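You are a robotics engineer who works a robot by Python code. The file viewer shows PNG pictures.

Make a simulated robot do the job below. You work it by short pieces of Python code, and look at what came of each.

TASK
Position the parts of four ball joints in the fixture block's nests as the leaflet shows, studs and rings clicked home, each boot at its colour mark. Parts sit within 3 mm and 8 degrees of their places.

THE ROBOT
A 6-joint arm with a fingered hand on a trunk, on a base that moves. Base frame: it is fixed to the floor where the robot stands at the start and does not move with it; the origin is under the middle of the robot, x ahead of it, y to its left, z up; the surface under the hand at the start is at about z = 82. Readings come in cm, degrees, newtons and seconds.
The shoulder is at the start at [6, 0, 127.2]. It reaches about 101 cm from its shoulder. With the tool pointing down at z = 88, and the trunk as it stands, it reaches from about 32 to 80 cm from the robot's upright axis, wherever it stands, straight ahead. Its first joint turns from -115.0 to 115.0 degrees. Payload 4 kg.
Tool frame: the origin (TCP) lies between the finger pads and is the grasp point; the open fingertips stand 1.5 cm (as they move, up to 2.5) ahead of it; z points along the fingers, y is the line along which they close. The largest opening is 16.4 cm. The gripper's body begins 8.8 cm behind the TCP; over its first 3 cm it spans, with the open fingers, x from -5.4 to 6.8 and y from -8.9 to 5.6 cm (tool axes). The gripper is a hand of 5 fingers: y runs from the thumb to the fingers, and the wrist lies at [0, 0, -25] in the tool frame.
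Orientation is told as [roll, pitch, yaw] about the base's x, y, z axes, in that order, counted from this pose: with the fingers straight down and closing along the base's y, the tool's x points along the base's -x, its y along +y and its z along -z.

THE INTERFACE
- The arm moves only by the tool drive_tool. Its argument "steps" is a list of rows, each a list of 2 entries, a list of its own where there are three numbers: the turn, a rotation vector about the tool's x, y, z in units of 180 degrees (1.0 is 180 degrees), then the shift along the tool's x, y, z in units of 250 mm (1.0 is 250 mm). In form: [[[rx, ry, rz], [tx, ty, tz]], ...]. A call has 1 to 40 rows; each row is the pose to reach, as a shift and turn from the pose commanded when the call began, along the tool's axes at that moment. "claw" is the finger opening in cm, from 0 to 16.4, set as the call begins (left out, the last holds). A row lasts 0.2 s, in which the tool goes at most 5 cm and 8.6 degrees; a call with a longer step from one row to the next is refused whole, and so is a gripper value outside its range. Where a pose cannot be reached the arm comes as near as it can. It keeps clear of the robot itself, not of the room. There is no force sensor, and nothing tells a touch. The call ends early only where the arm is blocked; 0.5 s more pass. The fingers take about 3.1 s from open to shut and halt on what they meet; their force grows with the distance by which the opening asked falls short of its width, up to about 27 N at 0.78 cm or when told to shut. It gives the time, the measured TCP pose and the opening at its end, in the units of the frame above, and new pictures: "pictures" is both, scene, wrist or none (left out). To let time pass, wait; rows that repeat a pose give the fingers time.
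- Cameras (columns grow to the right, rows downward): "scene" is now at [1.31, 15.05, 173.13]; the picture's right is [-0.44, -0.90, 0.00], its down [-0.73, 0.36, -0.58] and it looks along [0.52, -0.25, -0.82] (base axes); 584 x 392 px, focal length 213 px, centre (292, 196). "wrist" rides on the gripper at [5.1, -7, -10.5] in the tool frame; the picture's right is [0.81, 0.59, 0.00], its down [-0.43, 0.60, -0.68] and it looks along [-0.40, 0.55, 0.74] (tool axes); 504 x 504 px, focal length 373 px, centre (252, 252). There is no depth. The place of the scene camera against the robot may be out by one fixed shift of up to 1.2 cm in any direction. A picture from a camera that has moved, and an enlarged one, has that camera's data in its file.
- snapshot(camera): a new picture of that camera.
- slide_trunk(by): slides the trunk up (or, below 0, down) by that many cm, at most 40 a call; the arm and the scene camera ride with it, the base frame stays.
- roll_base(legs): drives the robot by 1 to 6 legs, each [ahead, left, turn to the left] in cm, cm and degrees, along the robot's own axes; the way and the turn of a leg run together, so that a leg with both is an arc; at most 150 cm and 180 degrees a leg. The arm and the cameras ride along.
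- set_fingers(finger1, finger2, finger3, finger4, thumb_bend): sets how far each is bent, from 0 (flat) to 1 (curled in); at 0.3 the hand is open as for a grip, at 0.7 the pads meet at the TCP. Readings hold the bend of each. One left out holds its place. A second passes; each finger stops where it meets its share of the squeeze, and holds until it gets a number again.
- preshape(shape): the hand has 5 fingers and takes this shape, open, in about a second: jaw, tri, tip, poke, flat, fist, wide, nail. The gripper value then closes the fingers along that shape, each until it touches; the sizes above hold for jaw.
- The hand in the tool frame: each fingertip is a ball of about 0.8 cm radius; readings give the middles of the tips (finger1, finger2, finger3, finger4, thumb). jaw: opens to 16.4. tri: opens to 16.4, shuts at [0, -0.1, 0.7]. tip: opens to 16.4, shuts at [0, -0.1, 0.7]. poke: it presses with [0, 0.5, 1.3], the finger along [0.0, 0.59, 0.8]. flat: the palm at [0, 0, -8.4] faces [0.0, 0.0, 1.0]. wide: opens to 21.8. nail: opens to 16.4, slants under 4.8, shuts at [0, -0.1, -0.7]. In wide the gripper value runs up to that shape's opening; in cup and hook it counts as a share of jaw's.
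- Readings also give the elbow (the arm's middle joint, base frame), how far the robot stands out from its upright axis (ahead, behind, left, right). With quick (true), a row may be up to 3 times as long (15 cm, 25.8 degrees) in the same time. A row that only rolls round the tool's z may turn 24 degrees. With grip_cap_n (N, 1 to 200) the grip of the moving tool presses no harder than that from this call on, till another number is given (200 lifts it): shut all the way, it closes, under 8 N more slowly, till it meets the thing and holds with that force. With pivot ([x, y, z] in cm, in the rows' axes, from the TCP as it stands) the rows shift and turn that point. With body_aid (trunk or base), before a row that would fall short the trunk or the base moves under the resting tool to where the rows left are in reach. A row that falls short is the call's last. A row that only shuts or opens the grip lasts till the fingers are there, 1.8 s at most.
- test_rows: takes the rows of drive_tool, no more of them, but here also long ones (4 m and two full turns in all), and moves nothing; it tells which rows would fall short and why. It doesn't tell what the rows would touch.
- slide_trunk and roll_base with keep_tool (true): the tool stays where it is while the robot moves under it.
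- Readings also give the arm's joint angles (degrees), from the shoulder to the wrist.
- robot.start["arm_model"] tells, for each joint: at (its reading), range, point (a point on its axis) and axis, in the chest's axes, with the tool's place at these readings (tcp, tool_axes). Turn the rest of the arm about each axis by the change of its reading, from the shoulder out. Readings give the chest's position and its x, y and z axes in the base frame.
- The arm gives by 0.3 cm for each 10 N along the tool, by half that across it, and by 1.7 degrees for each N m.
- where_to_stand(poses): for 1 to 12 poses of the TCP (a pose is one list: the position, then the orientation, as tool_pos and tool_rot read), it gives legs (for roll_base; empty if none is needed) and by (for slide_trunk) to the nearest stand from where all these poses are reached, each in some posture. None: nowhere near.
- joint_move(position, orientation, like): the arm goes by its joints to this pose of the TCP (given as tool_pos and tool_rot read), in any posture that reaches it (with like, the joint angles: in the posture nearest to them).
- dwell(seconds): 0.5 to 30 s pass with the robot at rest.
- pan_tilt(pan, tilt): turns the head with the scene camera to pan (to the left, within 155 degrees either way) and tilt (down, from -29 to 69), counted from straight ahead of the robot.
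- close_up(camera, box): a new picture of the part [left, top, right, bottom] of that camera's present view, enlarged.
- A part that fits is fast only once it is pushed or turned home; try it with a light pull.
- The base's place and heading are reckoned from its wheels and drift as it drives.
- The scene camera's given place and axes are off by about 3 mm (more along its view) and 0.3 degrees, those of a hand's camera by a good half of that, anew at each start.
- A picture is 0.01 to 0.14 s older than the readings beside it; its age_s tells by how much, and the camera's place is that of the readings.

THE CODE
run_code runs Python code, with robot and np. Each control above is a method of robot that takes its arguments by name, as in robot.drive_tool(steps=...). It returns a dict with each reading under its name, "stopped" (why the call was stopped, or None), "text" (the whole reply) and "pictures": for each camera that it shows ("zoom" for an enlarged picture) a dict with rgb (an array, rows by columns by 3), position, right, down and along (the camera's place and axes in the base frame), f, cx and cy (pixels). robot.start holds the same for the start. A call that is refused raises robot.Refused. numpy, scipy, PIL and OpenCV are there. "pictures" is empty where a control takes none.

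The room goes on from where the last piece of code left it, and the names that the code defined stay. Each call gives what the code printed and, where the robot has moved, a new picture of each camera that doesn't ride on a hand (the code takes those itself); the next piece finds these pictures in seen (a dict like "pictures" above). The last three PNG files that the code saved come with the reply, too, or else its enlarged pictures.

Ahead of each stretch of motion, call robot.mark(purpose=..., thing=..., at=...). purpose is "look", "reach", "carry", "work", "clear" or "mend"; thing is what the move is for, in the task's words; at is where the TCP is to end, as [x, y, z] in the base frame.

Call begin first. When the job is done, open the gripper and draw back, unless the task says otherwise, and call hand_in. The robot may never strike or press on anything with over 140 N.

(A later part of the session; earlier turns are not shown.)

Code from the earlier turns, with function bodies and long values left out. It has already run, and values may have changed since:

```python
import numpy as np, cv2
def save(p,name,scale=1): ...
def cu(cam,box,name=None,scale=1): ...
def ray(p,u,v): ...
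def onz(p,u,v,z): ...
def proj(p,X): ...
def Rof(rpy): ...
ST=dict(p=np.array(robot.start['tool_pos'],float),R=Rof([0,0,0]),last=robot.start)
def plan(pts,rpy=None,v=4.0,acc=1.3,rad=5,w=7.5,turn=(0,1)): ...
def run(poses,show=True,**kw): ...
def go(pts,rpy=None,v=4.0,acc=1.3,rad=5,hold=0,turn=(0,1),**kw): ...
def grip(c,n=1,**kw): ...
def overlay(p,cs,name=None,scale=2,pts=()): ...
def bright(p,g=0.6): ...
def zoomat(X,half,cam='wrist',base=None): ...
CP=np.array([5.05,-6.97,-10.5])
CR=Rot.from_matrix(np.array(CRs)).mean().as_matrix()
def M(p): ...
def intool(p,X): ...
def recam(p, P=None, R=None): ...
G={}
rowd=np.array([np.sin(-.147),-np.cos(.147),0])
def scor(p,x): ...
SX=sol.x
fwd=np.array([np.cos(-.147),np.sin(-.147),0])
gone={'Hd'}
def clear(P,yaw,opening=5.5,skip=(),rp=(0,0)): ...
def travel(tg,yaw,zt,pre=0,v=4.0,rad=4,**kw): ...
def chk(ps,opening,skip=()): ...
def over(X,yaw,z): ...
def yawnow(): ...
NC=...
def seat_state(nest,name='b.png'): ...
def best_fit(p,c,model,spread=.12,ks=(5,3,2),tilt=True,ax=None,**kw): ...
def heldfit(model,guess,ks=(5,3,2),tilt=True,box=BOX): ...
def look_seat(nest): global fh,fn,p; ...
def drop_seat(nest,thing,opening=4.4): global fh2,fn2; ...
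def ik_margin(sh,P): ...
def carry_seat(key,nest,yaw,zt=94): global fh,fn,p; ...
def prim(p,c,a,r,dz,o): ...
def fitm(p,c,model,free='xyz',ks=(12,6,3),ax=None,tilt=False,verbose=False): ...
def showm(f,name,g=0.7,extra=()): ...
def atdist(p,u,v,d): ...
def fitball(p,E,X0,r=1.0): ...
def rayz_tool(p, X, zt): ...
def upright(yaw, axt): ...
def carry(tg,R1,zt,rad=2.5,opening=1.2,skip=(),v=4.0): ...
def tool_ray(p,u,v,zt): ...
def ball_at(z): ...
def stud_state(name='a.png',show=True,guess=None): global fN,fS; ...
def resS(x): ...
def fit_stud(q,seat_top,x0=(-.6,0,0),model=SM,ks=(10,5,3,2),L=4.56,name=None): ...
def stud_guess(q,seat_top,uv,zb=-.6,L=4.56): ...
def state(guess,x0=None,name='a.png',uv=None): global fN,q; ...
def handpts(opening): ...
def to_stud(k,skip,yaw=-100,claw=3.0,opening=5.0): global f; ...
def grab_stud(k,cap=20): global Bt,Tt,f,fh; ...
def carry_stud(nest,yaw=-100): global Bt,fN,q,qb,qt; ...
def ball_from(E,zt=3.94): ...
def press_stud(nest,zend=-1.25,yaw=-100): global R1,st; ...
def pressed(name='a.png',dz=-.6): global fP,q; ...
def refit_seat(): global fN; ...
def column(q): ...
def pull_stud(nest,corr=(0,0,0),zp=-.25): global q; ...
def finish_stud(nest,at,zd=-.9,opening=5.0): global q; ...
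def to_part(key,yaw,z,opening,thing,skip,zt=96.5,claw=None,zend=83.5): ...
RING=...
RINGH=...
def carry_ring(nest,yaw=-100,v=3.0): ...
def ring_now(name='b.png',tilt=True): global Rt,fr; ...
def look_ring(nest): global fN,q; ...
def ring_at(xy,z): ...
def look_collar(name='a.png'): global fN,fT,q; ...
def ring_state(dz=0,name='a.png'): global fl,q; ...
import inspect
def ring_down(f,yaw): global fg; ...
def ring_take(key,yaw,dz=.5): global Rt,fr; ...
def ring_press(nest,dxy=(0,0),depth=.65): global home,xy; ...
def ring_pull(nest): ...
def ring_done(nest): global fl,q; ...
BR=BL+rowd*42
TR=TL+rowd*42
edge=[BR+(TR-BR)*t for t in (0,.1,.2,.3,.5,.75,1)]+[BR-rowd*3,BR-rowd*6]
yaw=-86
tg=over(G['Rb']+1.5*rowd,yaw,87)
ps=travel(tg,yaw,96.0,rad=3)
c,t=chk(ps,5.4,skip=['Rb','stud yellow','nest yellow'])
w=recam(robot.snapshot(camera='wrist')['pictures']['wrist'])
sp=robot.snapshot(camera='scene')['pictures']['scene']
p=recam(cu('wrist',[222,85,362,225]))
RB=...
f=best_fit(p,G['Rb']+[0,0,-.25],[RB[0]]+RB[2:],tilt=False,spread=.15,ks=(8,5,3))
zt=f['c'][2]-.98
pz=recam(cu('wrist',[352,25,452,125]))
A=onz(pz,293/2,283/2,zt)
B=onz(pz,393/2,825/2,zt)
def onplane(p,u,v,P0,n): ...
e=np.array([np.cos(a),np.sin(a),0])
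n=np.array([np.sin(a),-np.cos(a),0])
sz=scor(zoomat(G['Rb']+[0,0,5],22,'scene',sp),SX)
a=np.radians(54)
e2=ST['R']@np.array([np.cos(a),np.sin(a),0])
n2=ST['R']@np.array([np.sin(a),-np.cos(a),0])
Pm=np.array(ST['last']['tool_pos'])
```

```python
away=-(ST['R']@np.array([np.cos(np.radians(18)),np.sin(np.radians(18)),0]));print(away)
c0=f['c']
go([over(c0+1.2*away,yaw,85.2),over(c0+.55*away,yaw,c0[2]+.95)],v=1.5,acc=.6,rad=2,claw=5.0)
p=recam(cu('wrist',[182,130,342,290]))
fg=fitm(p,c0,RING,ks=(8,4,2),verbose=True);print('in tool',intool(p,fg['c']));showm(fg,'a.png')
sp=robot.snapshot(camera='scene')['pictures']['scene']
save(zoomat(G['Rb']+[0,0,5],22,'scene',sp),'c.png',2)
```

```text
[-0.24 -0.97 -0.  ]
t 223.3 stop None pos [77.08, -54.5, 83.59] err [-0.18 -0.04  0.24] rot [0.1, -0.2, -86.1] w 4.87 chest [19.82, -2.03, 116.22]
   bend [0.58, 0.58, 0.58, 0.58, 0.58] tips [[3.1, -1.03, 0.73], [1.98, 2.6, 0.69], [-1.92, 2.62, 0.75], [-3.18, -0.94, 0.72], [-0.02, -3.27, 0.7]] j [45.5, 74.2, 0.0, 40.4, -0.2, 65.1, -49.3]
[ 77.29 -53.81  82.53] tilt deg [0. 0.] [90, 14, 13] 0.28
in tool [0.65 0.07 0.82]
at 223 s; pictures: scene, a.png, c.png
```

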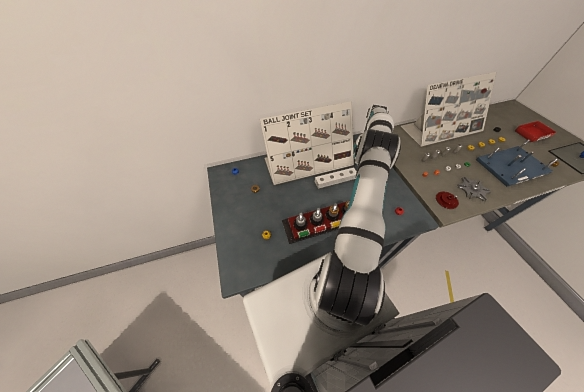

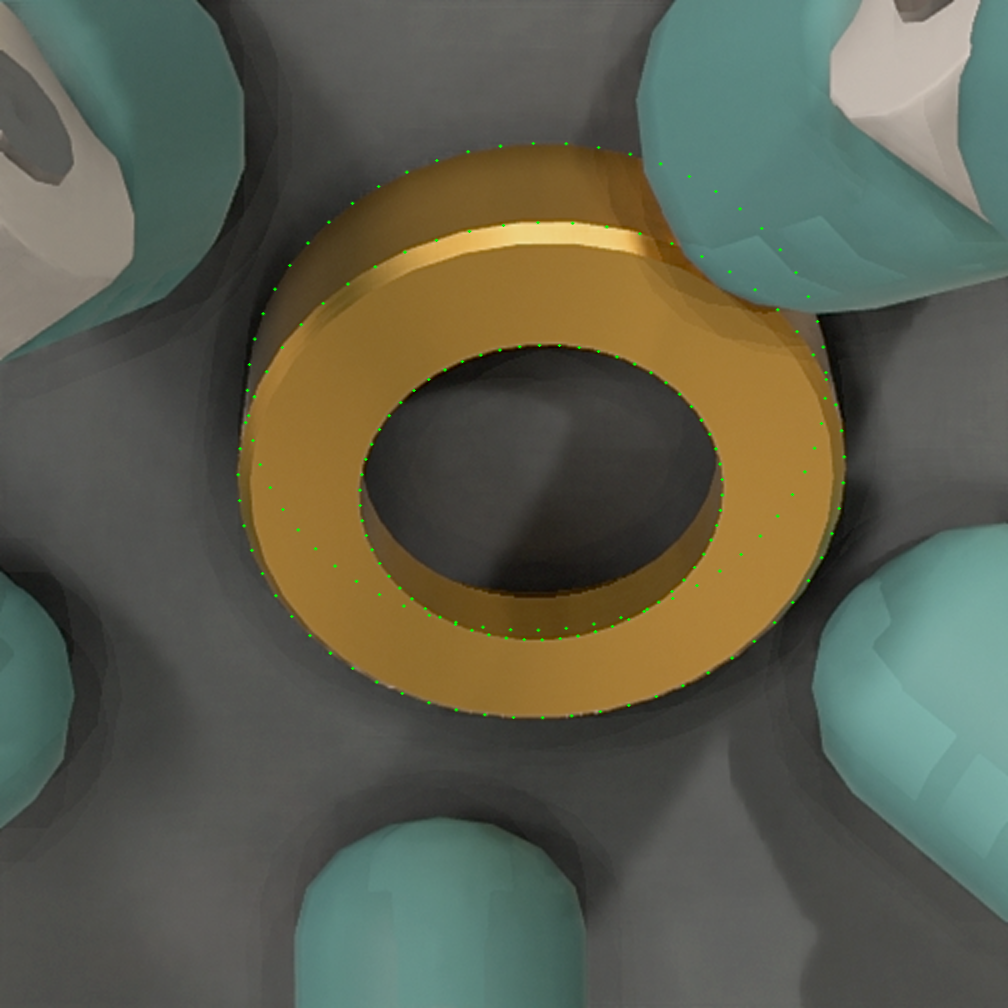

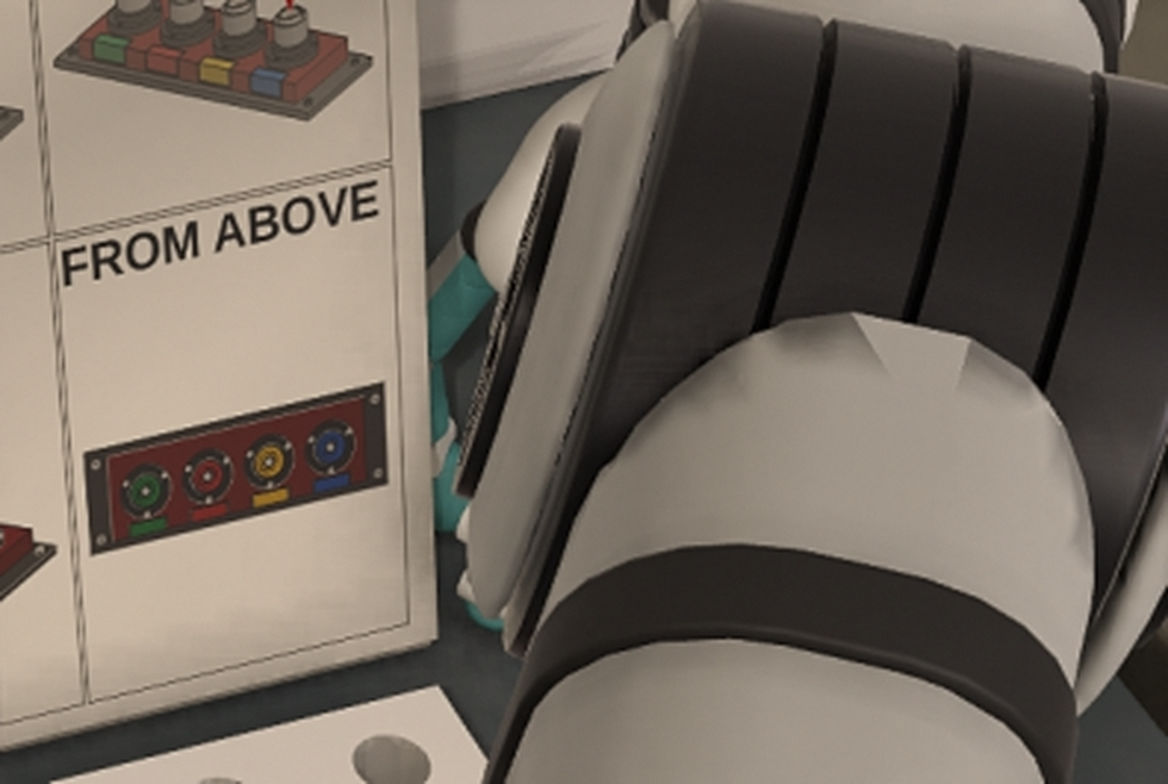

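```python
go([over(fg['c']+.3*away,yaw,fg['c'][2]+.52)],v=.5,acc=.3,claw=4.4)
grip(0,grip_cap_n=14)
p=recam(cu('wrist',[172,130,332,290]))
fr=best_fit(p,fg['c']+.2*away-[0,0,.2],RINGH,ks=(6,3,2),tilt=False);Rt=intool(p,fr['c']);print('gripped: ring in tool',Rt);showm(fr,'a.png')
```

```text
t 224.1 stop None pos [77.09, -54.2, 83.38] err [-0.13 -0.07  0.33] rot [0.1, -0.3, -86.1] w 4.33 chest [19.81, -2.03, 116.22]
   bend [0.62, 0.63, 0.62, 0.63, 0.6] tips [[2.42, -0.83, 0.5], [1.51, 1.97, 0.53], [-1.53, 1.98, 0.48], [-2.37, -0.73, 0.54], [0.01, -2.55, 0.58]] j [45.3, 73.4, 0.0, 42.3, -0.2, 64.0, -49.1]
t 224.9 stop None pos [77.09, -54.15, 83.56] err [-0.13 -0.02  0.51] rot [0.0, -0.5, -86.3] w 3.07 chest [19.65, -2.0, 116.35]
   bend [0.62, 0.62, 0.62, 0.62, 0.62] tips [[2.41, -0.8, 0.65], [1.46, 1.96, 0.68], [-1.36, 2.02, 0.71], [-2.3, -0.83, 0.7], [-0.05, -2.5, 0.68]] j [45.3, 73.3, 0.0, 42.2, -0.2, 64.1, -49.1]
[ 77.36 -54.19  82.19] tilt deg [0. 0.] [23, 43, 26, 10, 11] 0.34
gripped: ring in tool [-0.07  0.13  0.87]
at 225 s; pictures: scene, a.png
```

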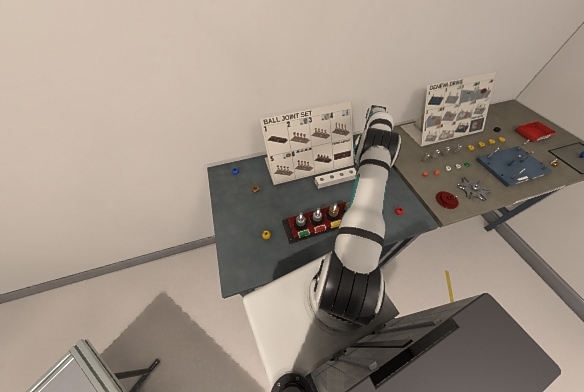

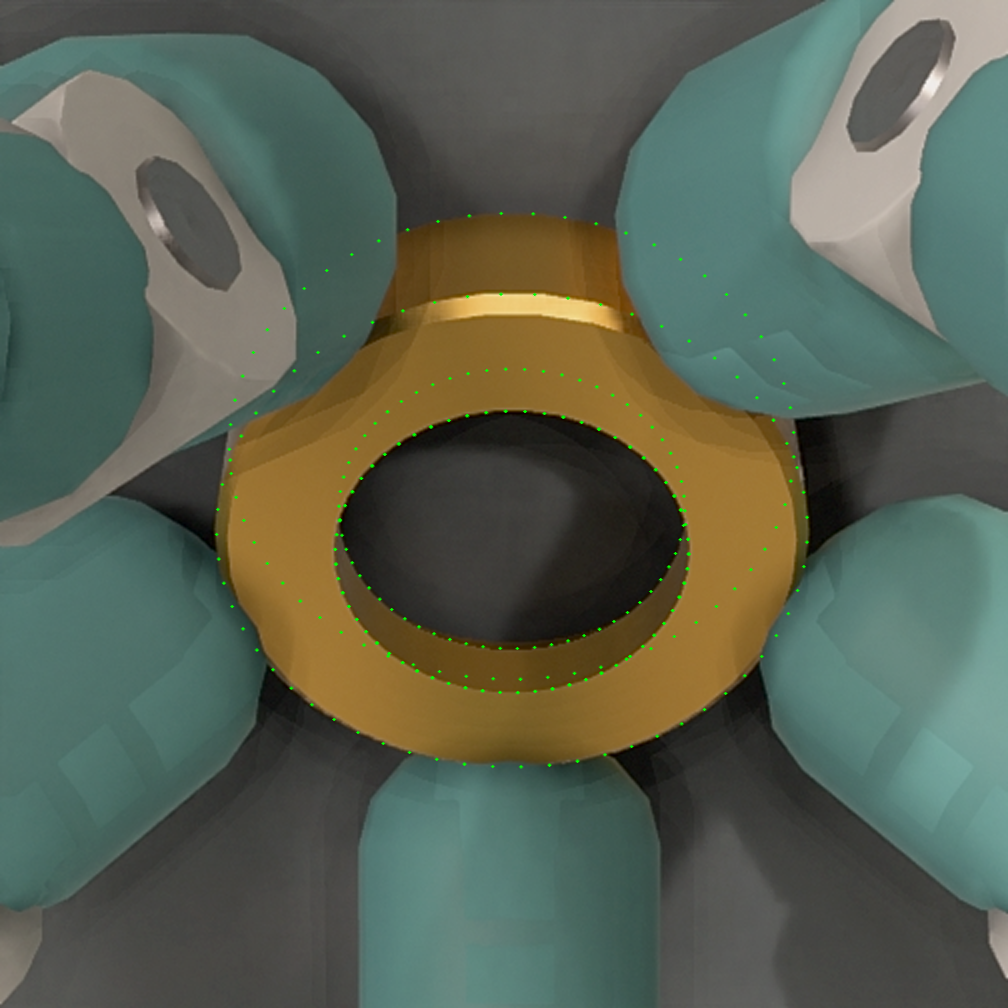

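```python
robot.mark(purpose='carry',thing='third ring',at=list(map(float,ST['p']+[0,0,2.2]+1.2*rowd)))
go([ST['p']+[0,0,1.0],ST['p']+[0,0,2.2]+1.0*rowd],v=.6,acc=.2,rad=1)
gone.add('Rb')
p=recam(cu('wrist',[172,130,332,290]))
fr=best_fit(p,ST['p']+ST['R']@np.r_[-.06,-.05,1.25],RINGH,spread=.15,ks=(6,3,2),tilt=True);Rt=intool(p,fr['c']);print('ring in tool',Rt);showm(fr,'b.png')
```

```text
t 226.6 stop None pos [77.01, -55.1, 85.46] err [-0.06  0.02  0.21] rot [0.1, -0.3, -86.2] w 2.98 chest [19.73, -2.1, 116.34]
   bend [0.64, 0.65, 0.66, 0.66, 0.63] tips [[2.01, -0.63, 0.63], [1.16, 1.43, 0.48], [-1.11, 1.45, 0.52], [-1.68, -0.59, 0.43], [-0.01, -1.84, 0.41]] j [45.9, 72.9, 0.0, 39.9, -0.2, 66.8, -49.7]
[ 77.11 -55.11  83.92] tilt deg [-1.1   1.18] [9, 37, 28, 7, 12] 0.38
ring in tool [0.01 0.04 1.33]
at 227 s; pictures: scene, b.png
```

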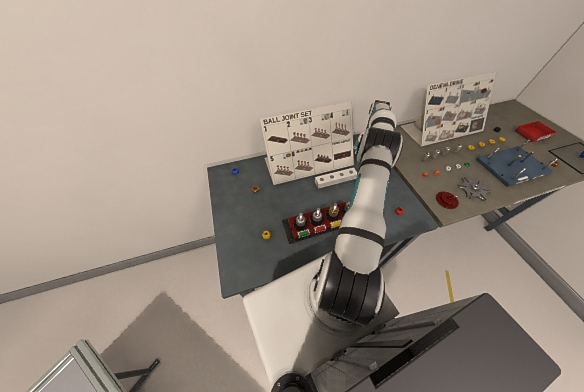

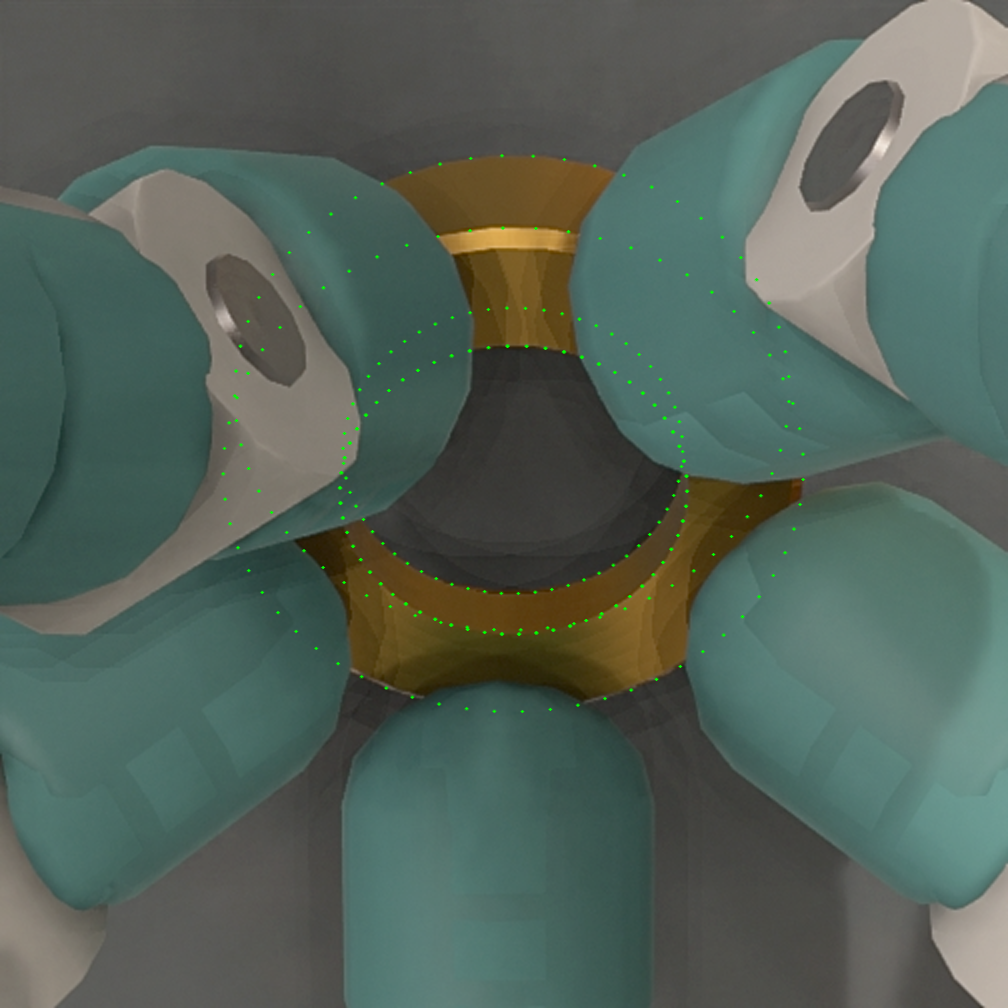

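```python
def handpts(opening):
    pts=[]
    def fin(a,path,rad):
        e=np.array([np.cos(np.radians(a)),np.sin(np.radians(a)),0])
        for (r0,z0),(r1,z1) in zip(path[:-1],path[1:]):
            for t in np.linspace(0,1,7): pts.append(np.r_[e*(r0+t*(r1-r0))+[0,0,z0+t*(z1-z0)],rad])
    rt=opening/2+.8
    for a in (-90,54,126,-18,198): fin(a,[(4.6,-10),(6.1+.6*(rt-3.45),-4.05),(rt+1.6,-.95),(rt,.65)],1.0)
    pts.append([0,0,-12,6]);pts.append([5.1,-7,-11.5,2.2]);pts.append([0,0,-20,6])
    return np.array(pts)
def carry_ring(nest,yaw=-100,v=3.0,side=(0,0,0),turn=(.25,.85),cmin=.3):
    tg=NC[nest]+[0,0,6.75+.5+.98]-Rof([0,0,yaw])@Rt
    robot.mark(purpose='carry',thing=f'ring onto the joint at the {nest} mark',at=list(map(float,tg-[0,0,4.85])))
    a=ST['p']+side
    ps=plan([[a[0],a[1],tg[2]+.8],[tg[0],tg[1],tg[2]+.8],tg],[0,0,yaw],v=v,acc=.6,rad=4,turn=turn)
    c,t=chk(ps,2.6); assert c>cmin and 'every' in t
    run(ps)
    look_ring(nest)
carry_ring('red',side=-3*fwd+.5*rowd)
```

```text
clearance (1.09, 'leaflet row 0/23') | every row is in reach
t 232.3 stop None pos [55.32, -15.19, 95.96] err [-0.21 -0.1   0.09] rot [-0.1, 0.0, -99.8] w 2.97 chest [19.69, -1.85, 116.28]
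   bend [0.64, 0.65, 0.66, 0.66, 0.63] tips [[2.01, -0.63, 0.63], [1.16, 1.43, 0.48], [-1.11, 1.45, 0.52], [-1.68, -0.59, 0.43], [-0.01, -1.84, 0.41]] j [23.9, 2.7, 0.0, 141.1, -0.1, 36.2, -14.0]
[ 55.59 -15.1   94.51] tilt deg [-0.91  1.8 ] [8, 37, 24, 7, 11] 0.41
ring in tool [-0.    0.06  1.36]
[ 55.69 -15.18  86.33] tilt deg [0. 0.] [39, 31] 0.31
[ 55.67 -15.2   89.08] tilt deg [0. 0.] [44] 0.34
seat - ring [ 0.08 -0.1  -5.43]
at 232 s; pictures: scene, b.png, a.png
```

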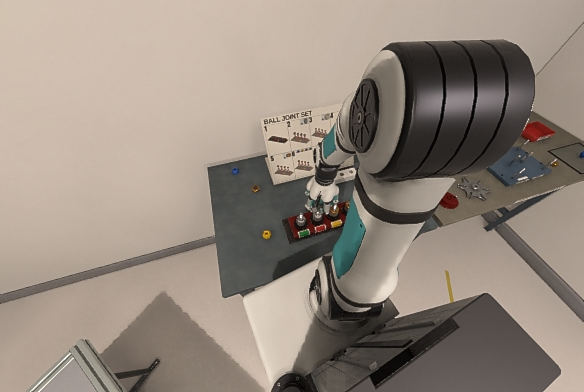

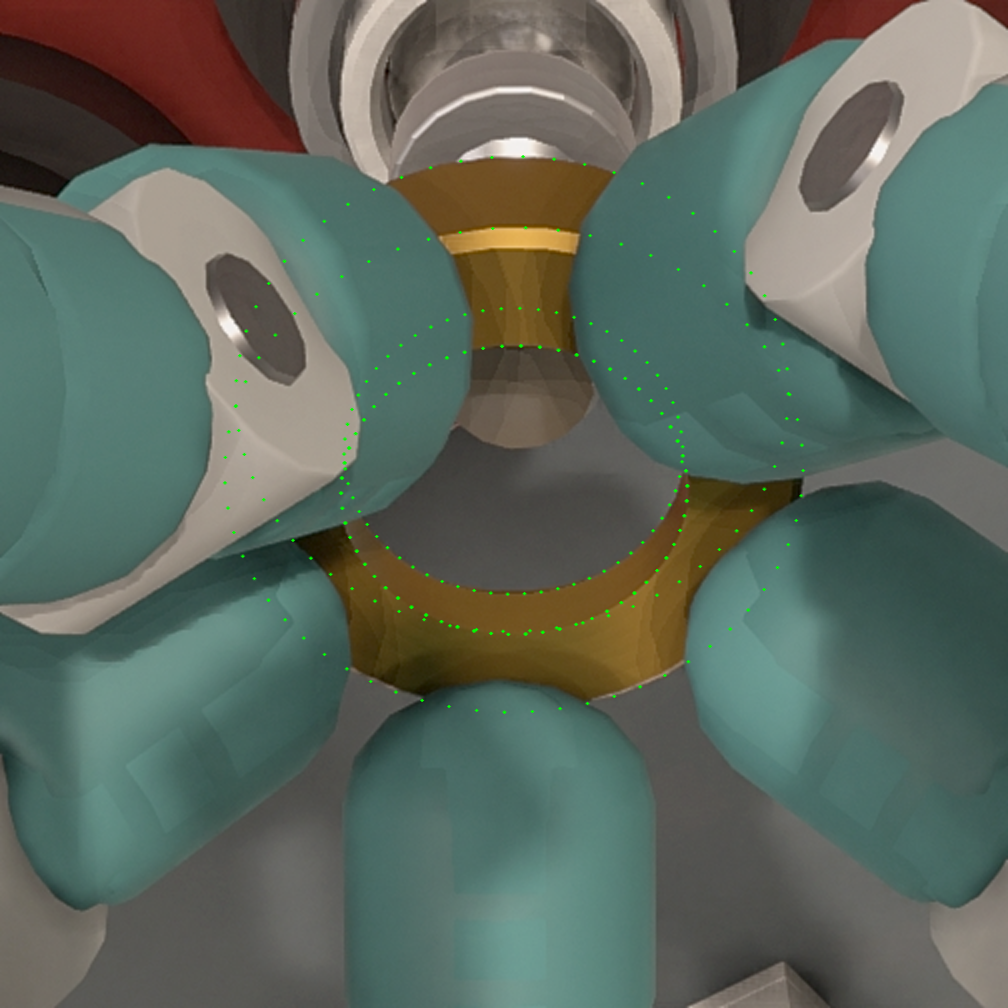

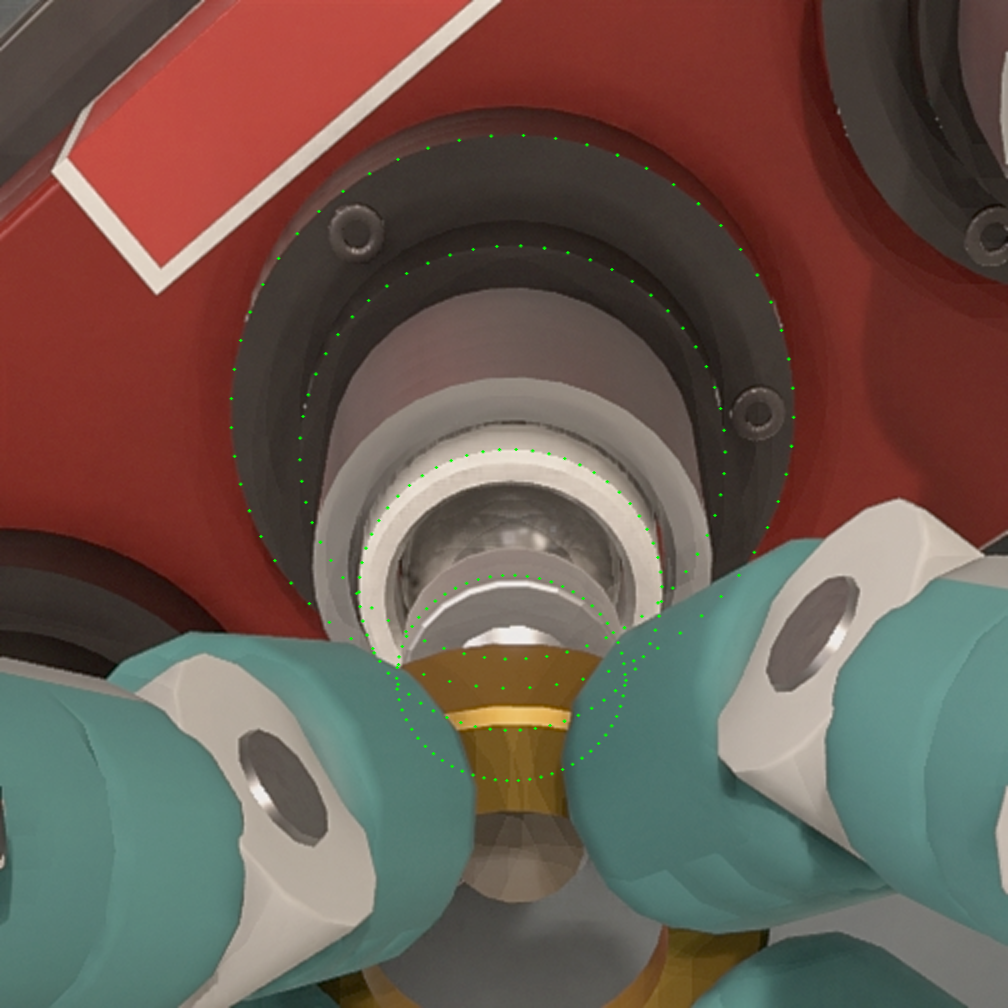

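```python
Rt=np.array([0.0,0.04,1.32])
seatE=fN['c']+[0,0,2.75]; xy=seatE[:2]+[-.14,.11]
go([ring_at(xy,seatE[2]+4.6)[0],ring_at(xy,seatE[2]+2.2)[0]],v=1.0,acc=.4,rad=1)
look_collar()
```

```text
t 233.7 stop None pos [55.34, -15.11, 92.58] err [-0.15 -0.03 -0.02] rot [0.2, -0.2, -99.8] w 2.97 chest [19.7, -1.86, 116.28]
   bend [0.64, 0.65, 0.66, 0.66, 0.63] tips [[2.01, -0.63, 0.63], [1.16, 1.43, 0.48], [-1.11, 1.45, 0.52], [-1.68, -0.59, 0.43], [-0.01, -1.84, 0.41]] j [23.9, 7.9, 0.0, 142.0, -0.3, 29.8, -13.8]
[ 55.59 -15.13  86.46] tilt deg [0. 0.] [40, 32] 0.25
[ 55.76 -15.26  93.03] tilt deg [0. 0.] [84, 8] 0.5
nest - ring [ 0.06 -0.05 -4.82] stud top - ring [ 0.14 -0.08  1.89]
at 234 s; pictures: scene, a.png
```

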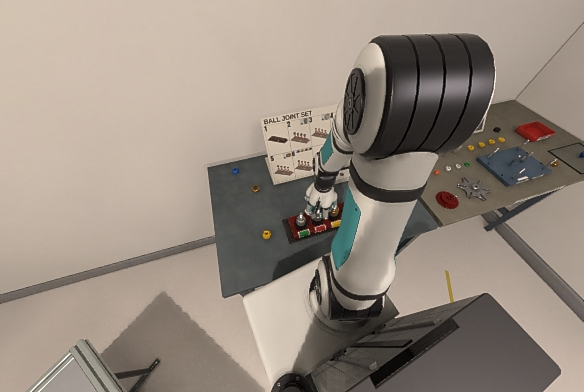

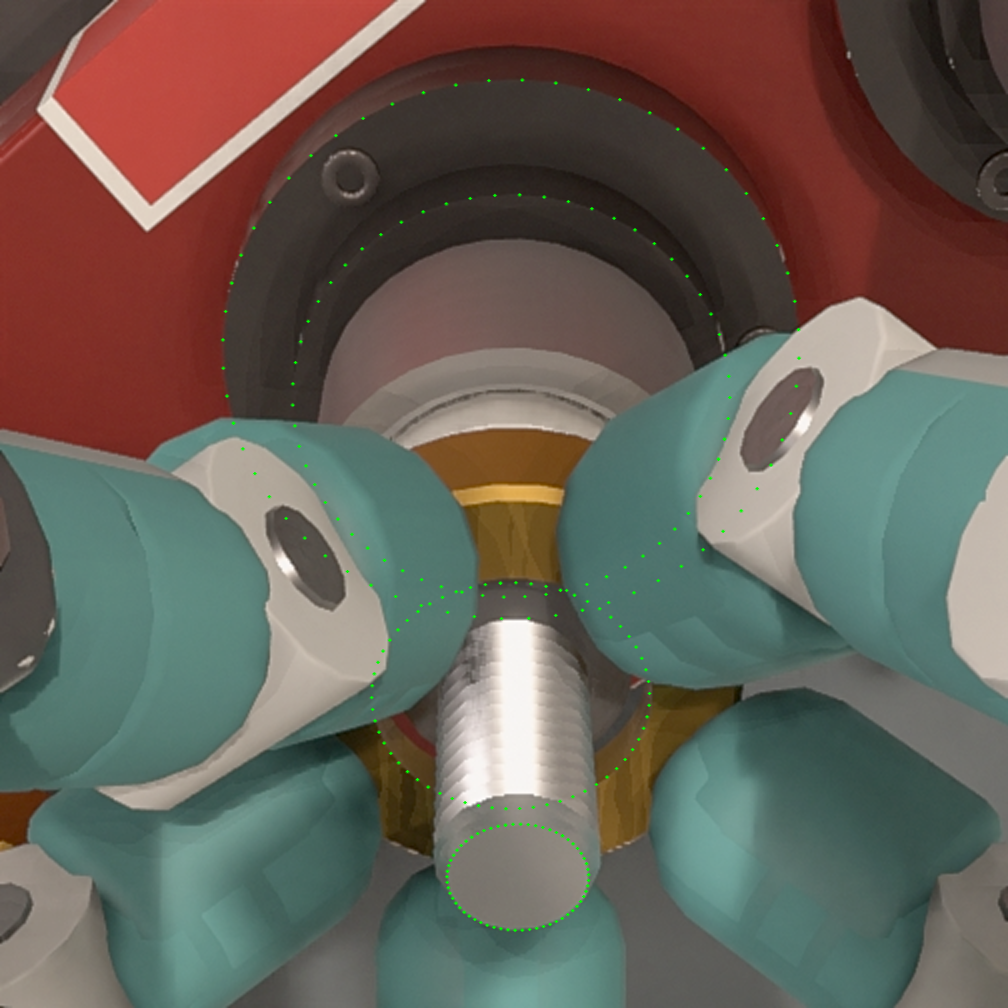

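```python
xy=xy+[.08,-.055]
home=fN['fl'][2]+3.38
zc=(ST['p']+ST['R']@Rt)[2]
run([ring_at(xy,zc)]+[ring_at(xy,z) for z in np.linspace(zc,home+.45,6)[1:]])
ring_state(0)
```

```text
t 235.2 stop None pos [55.29, -15.17, 91.56] err [-0.28 -0.03 -0.05] rot [0.2, -0.2, -99.8] w 2.97 chest [19.71, -1.86, 116.28]
   bend [0.64, 0.65, 0.66, 0.66, 0.63] tips [[2.01, -0.63, 0.63], [1.16, 1.43, 0.48], [-1.11, 1.45, 0.52], [-1.68, -0.59, 0.43], [-0.01, -1.84, 0.41]] j [23.9, 9.7, 0.0, 141.9, -0.3, 28.1, -13.9]
[ 55.63 -15.15  86.44] tilt deg [0. 0.] [38, 30, 6] 0.35
ring (if unslipped) above home [-0.02  0.    0.47] arm gives [ 0.03 -0.01 -0.02]
at 235 s; pictures: scene, a.png
```

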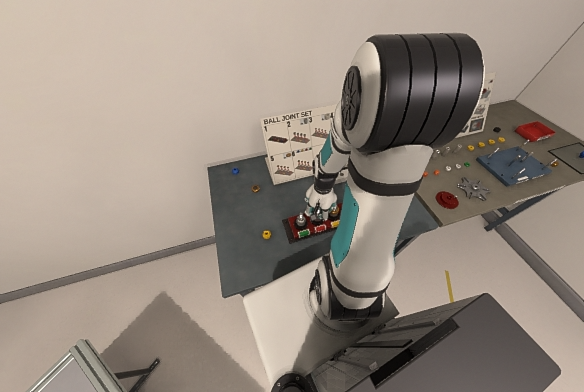

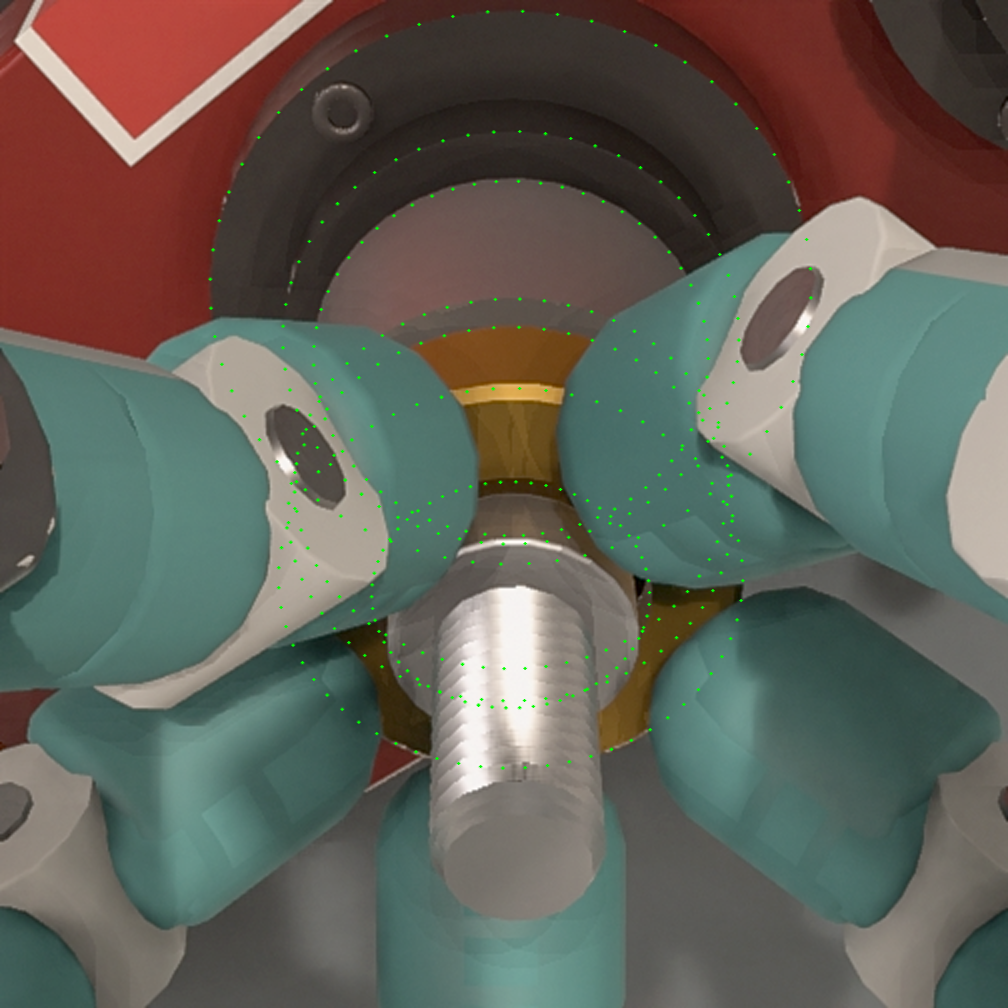

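```python
ring_press('red',(.02,0),depth=.68)
```

```text
t 236.7 stop None pos [55.32, -15.09, 91.06] err [-0.27  0.05  0.6 ] rot [0.1, -0.1, -99.8] w 3.02 chest [19.52, -1.83, 116.33]
   bend [0.64, 0.65, 0.66, 0.66, 0.63] tips [[1.92, -0.61, 0.54], [1.18, 1.57, 0.54], [-1.11, 1.45, 0.52], [-1.77, -0.65, 0.5], [-0.01, -1.84, 0.41]] j [23.9, 11.0, 0.0, 141.5, 0.0, 27.5, -14.1]
[ 55.64 -15.19  85.76] tilt deg [0. 0.] [37, 30, 13] 0.32
ring (if unslipped) above home [-0.01  0.05  0.  ] arm gives [ 0.01 -0.04 -0.68]
at 237 s; pictures: scene, a.png
```

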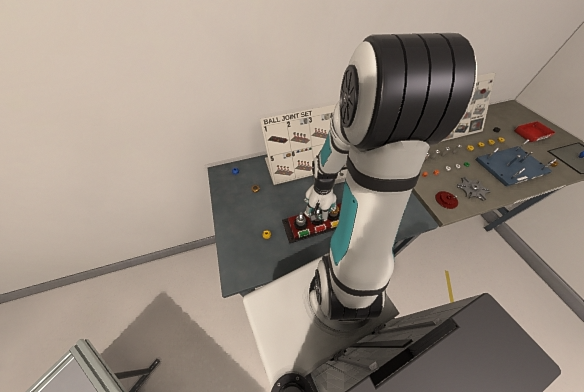

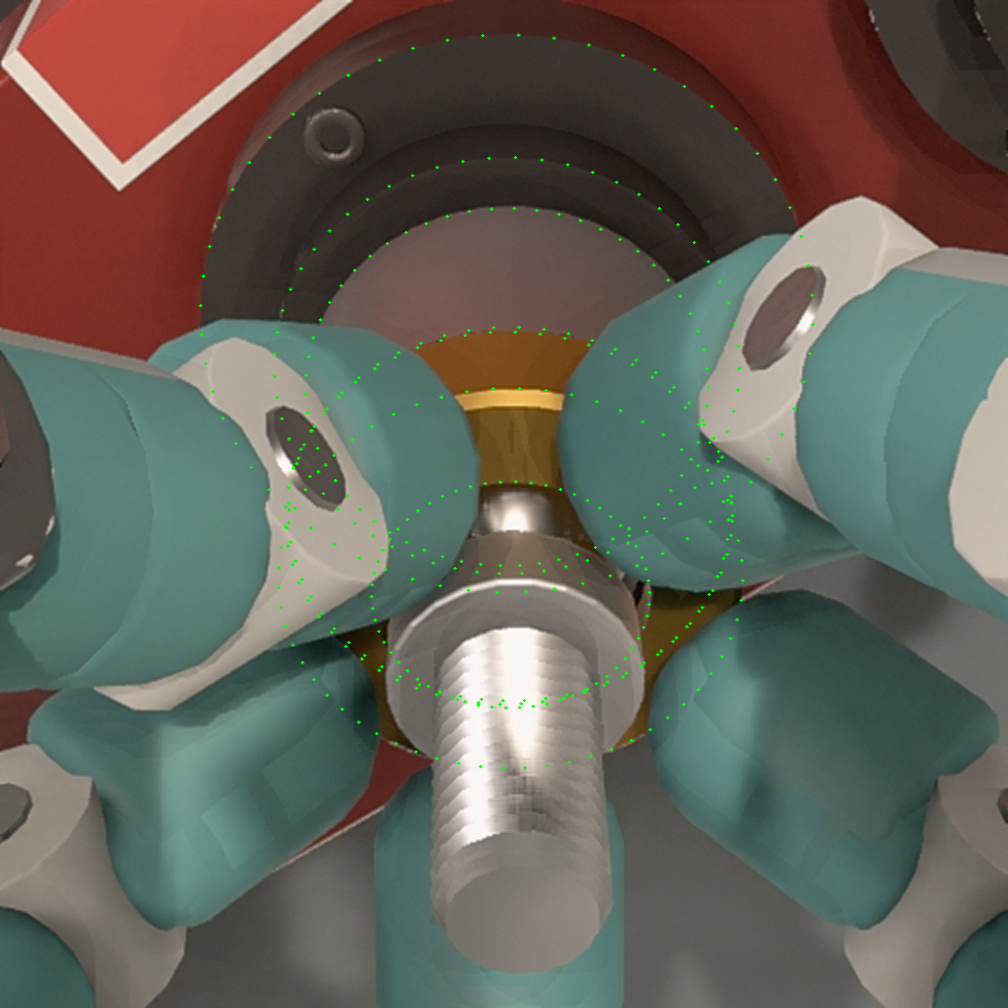

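```python
def ring_pull(nest):
    robot.mark(purpose='work',thing=f'light pull on the ring at the {nest} mark',at=list(map(float,ring_at(xy,home+.6)[0])))
    run([ring_at(xy,home+d) for d in (-.3,.05,.35,.6)])
    ring_state(0.15)
ring_pull('red')
```

```text
t 237.9 stop None pos [55.3, -15.1, 91.7] err [-0.29  0.04 -0.04] rot [0.1, -0.2, -99.8] w 2.96 chest [19.57, -1.78, 116.32]
   bend [0.64, 0.65, 0.66, 0.66, 0.63] tips [[2.04, -0.64, 0.62], [1.13, 1.49, 0.48], [-1.11, 1.45, 0.52], [-1.63, -0.62, 0.54], [-0.01, -1.84, 0.41]] j [23.8, 9.6, 0.0, 141.7, -0.3, 28.5, -13.7]
[ 55.58 -15.18  86.42] tilt deg [0. 0.] [35, 31, 3] 0.27
ring (if unslipped) above home [0.05 0.03 0.61] arm gives [-0.04 -0.03 -0.01]
at 238 s; pictures: scene, a.png
```

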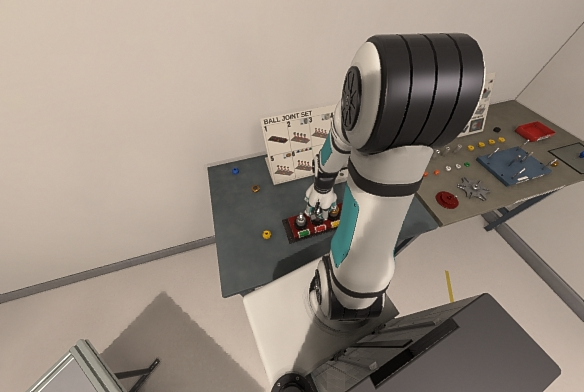

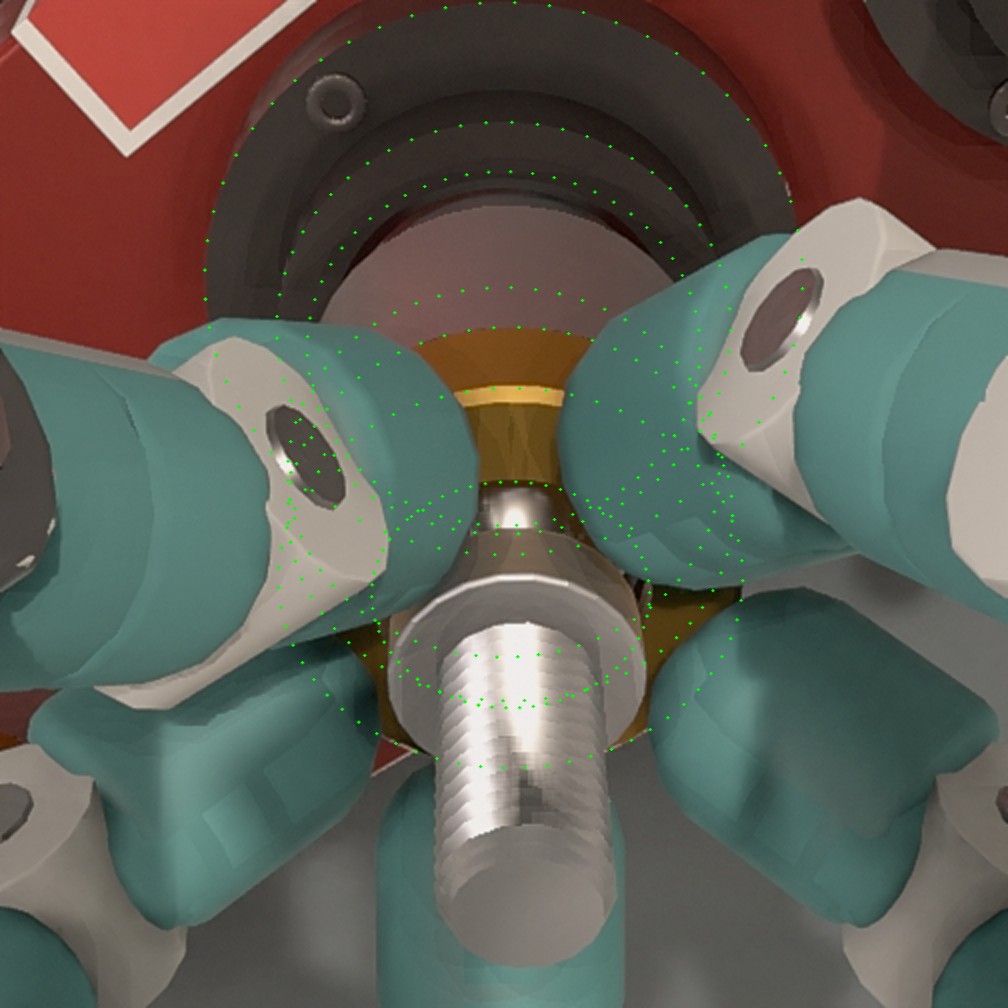

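```python
xy=xy+[-.03,-.02]
ring_done('red')
G['Ra']=G['Ra']+[-.2,0,-.2]
print([(y_,clear(over(G['Ra'],y_,83.2),y_,5.4,skip=['Ra'])) for y_ in(-110,-100,-90)])
to_part('Ra',-100,87,5.4,'fourth ring',['stud red','nest red'],zt=96.0,zend=83.2)
p=recam(cu('wrist',[182,105,322,245]))
f=best_fit(p,G['Ra'],RING[:1],tilt=False,spread=.25,ks=(10,5,3))
f=fitm(p,f['c'],RING,ks=(6,3,2),verbose=True);showm(f,'b.png')
w=recam(robot.snapshot(camera='wrist')['pictures']['wrist']);save(w,'c.png',2)
```

```text
t 238.7 stop None pos [55.43, -15.24, 91.25] err [-0.13 -0.08  0.26] rot [0.1, -0.1, -99.8] w 2.96 chest [19.57, -1.78, 116.33]
   bend [0.64, 0.65, 0.66, 0.66, 0.63] tips [[2.04, -0.64, 0.62], [1.13, 1.49, 0.48], [-1.11, 1.45, 0.52], [-1.63, -0.62, 0.54], [-0.01, -1.84, 0.41]] j [24.0, 10.7, 0.0, 141.6, -0.1, 27.5, -14.1]
[ 55.44 -15.07  86.66] tilt deg [0. 0.] [24, 13, 24] 0.5
[(-110, [(3.0, 'leaflet'), (7.6, 'Bblue')]), (-100, [(3.2, 'leaflet'), (7.6, 'Bblue')]), (-90, [(2.7, 'leaflet'), (7.9, 'Bblue')])]
clearance (1.03, 'stud green row 0/15') | every row is in reach
t 243.6 stop None pos [83.24, 1.78, 86.99] err [-0.29  0.12 -0.01] rot [0.2, -0.3, -99.8] w 5.39 chest [19.7, -1.82, 116.24]
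   bend [0.57, 0.57, 0.57, 0.57, 0.57] tips [[3.4, -1.06, 0.6], [2.05, 2.8, 0.6], [-2.16, 2.86, 0.56], [-3.41, -1.05, 0.71], [0.03, -3.6, 0.72]] j [-3.7, 43.6, 0.0, 93.5, -0.4, 42.7, 13.8]
[82.76  2.55 84.79] tilt deg [0. 0.] [26] 0.59
[82.77  2.57 84.8 ] tilt deg [0. 0.] [24, 0, 0] 0.48
at 244 s; pictures: scene, a.png, b.png, c.png
```

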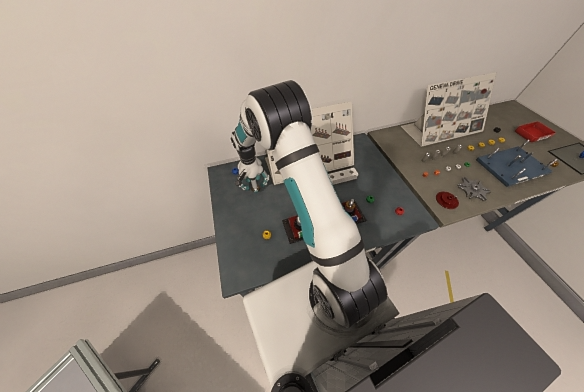

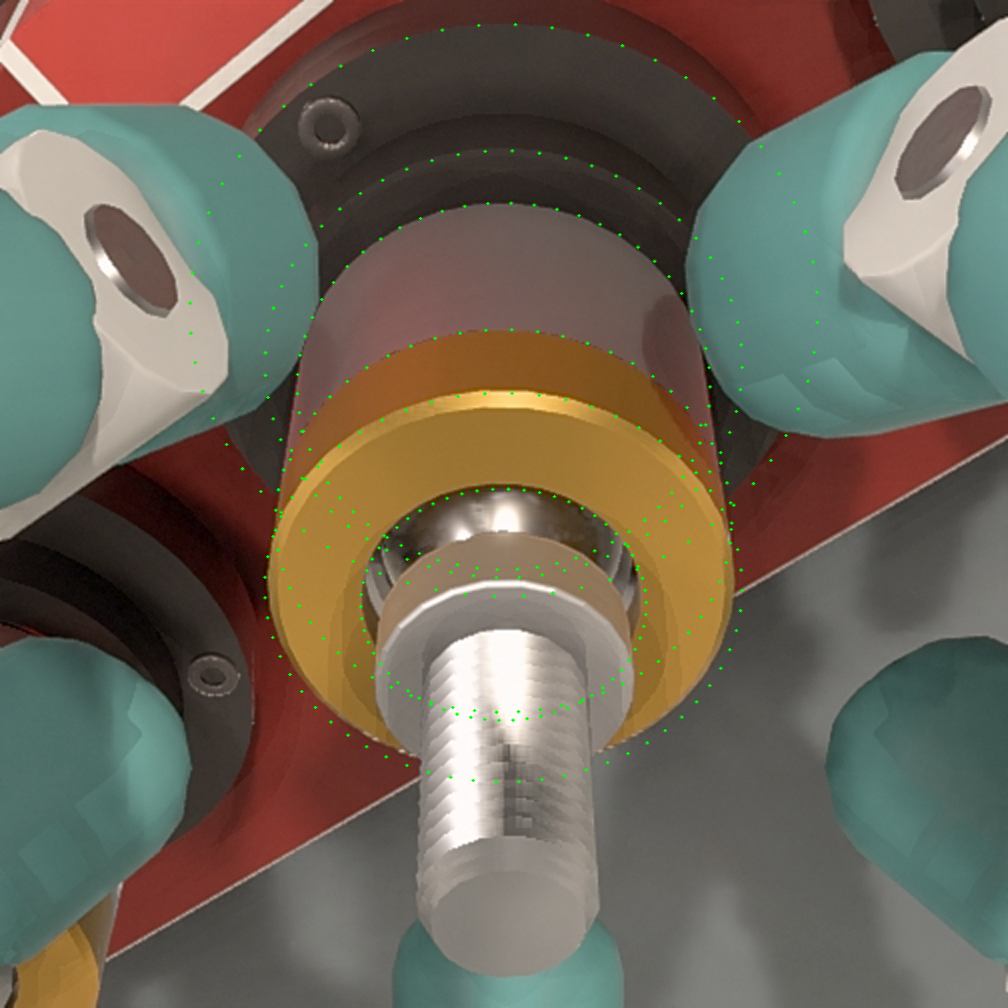

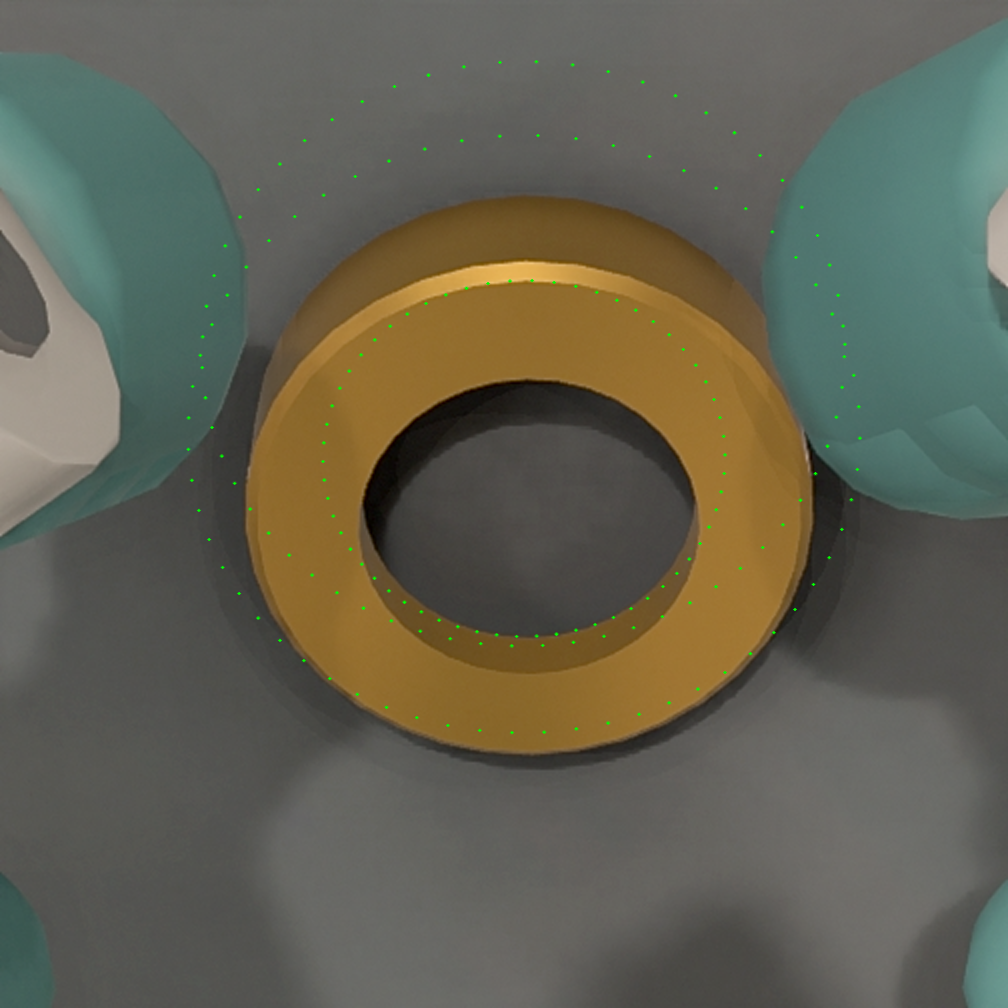

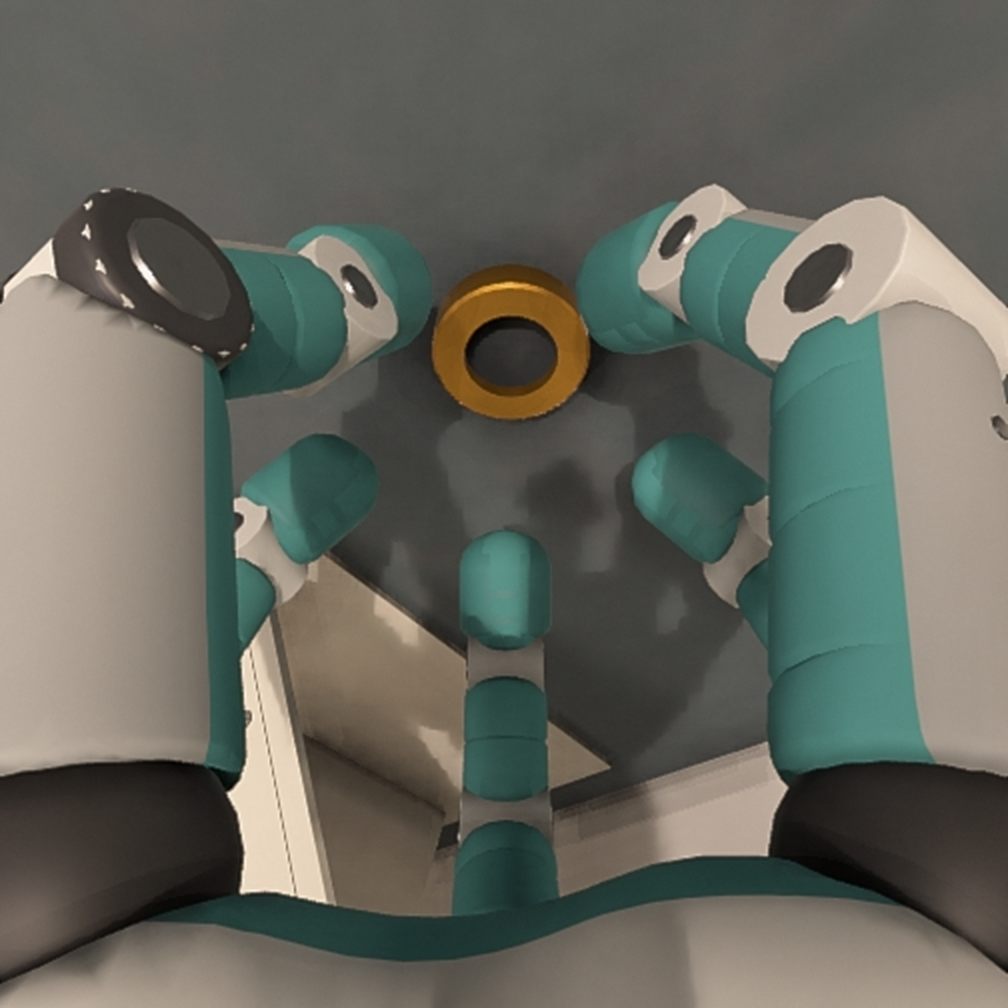

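```python
f=fitm(p,onz(p,530/2,525/2,82.65),RING[:1],ks=(6,3),verbose=True)
f=fitm(p,f['c'],RING,ks=(6,3,2),verbose=True);showm(f,'b.png')
assert f['n'][0]>80 and abs(f['c'][2]-82.65)<.3
ring_down(f,-100)
```

```text
[83.98  1.39 82.71] tilt deg [0. 0.] [90] 0.23
[83.98  1.39 82.7 ] tilt deg [0. 0.] [90, 18, 18] 0.25
t 244.7 stop None pos [83.68, 1.34, 83.56] err [-0.3  -0.02 -0.09] rot [0.2, -0.3, -99.8] w 5.1 chest [19.72, -1.82, 116.24]
   bend [0.58, 0.58, 0.58, 0.58, 0.57] tips [[3.09, -1.0, 0.64], [1.83, 2.67, 0.59], [-1.9, 2.76, 0.62], [-3.09, -0.98, 0.63], [-0.04, -3.23, 0.56]] j [-3.3, 47.8, 0.0, 91.8, -0.4, 40.2, 13.5]
[84.04  1.39 82.78] tilt deg [0. 0.] [90, 18, 18] 0.27
in tool [0.04 0.05 0.87]
at 245 s; pictures: scene, b.png, a.png
```

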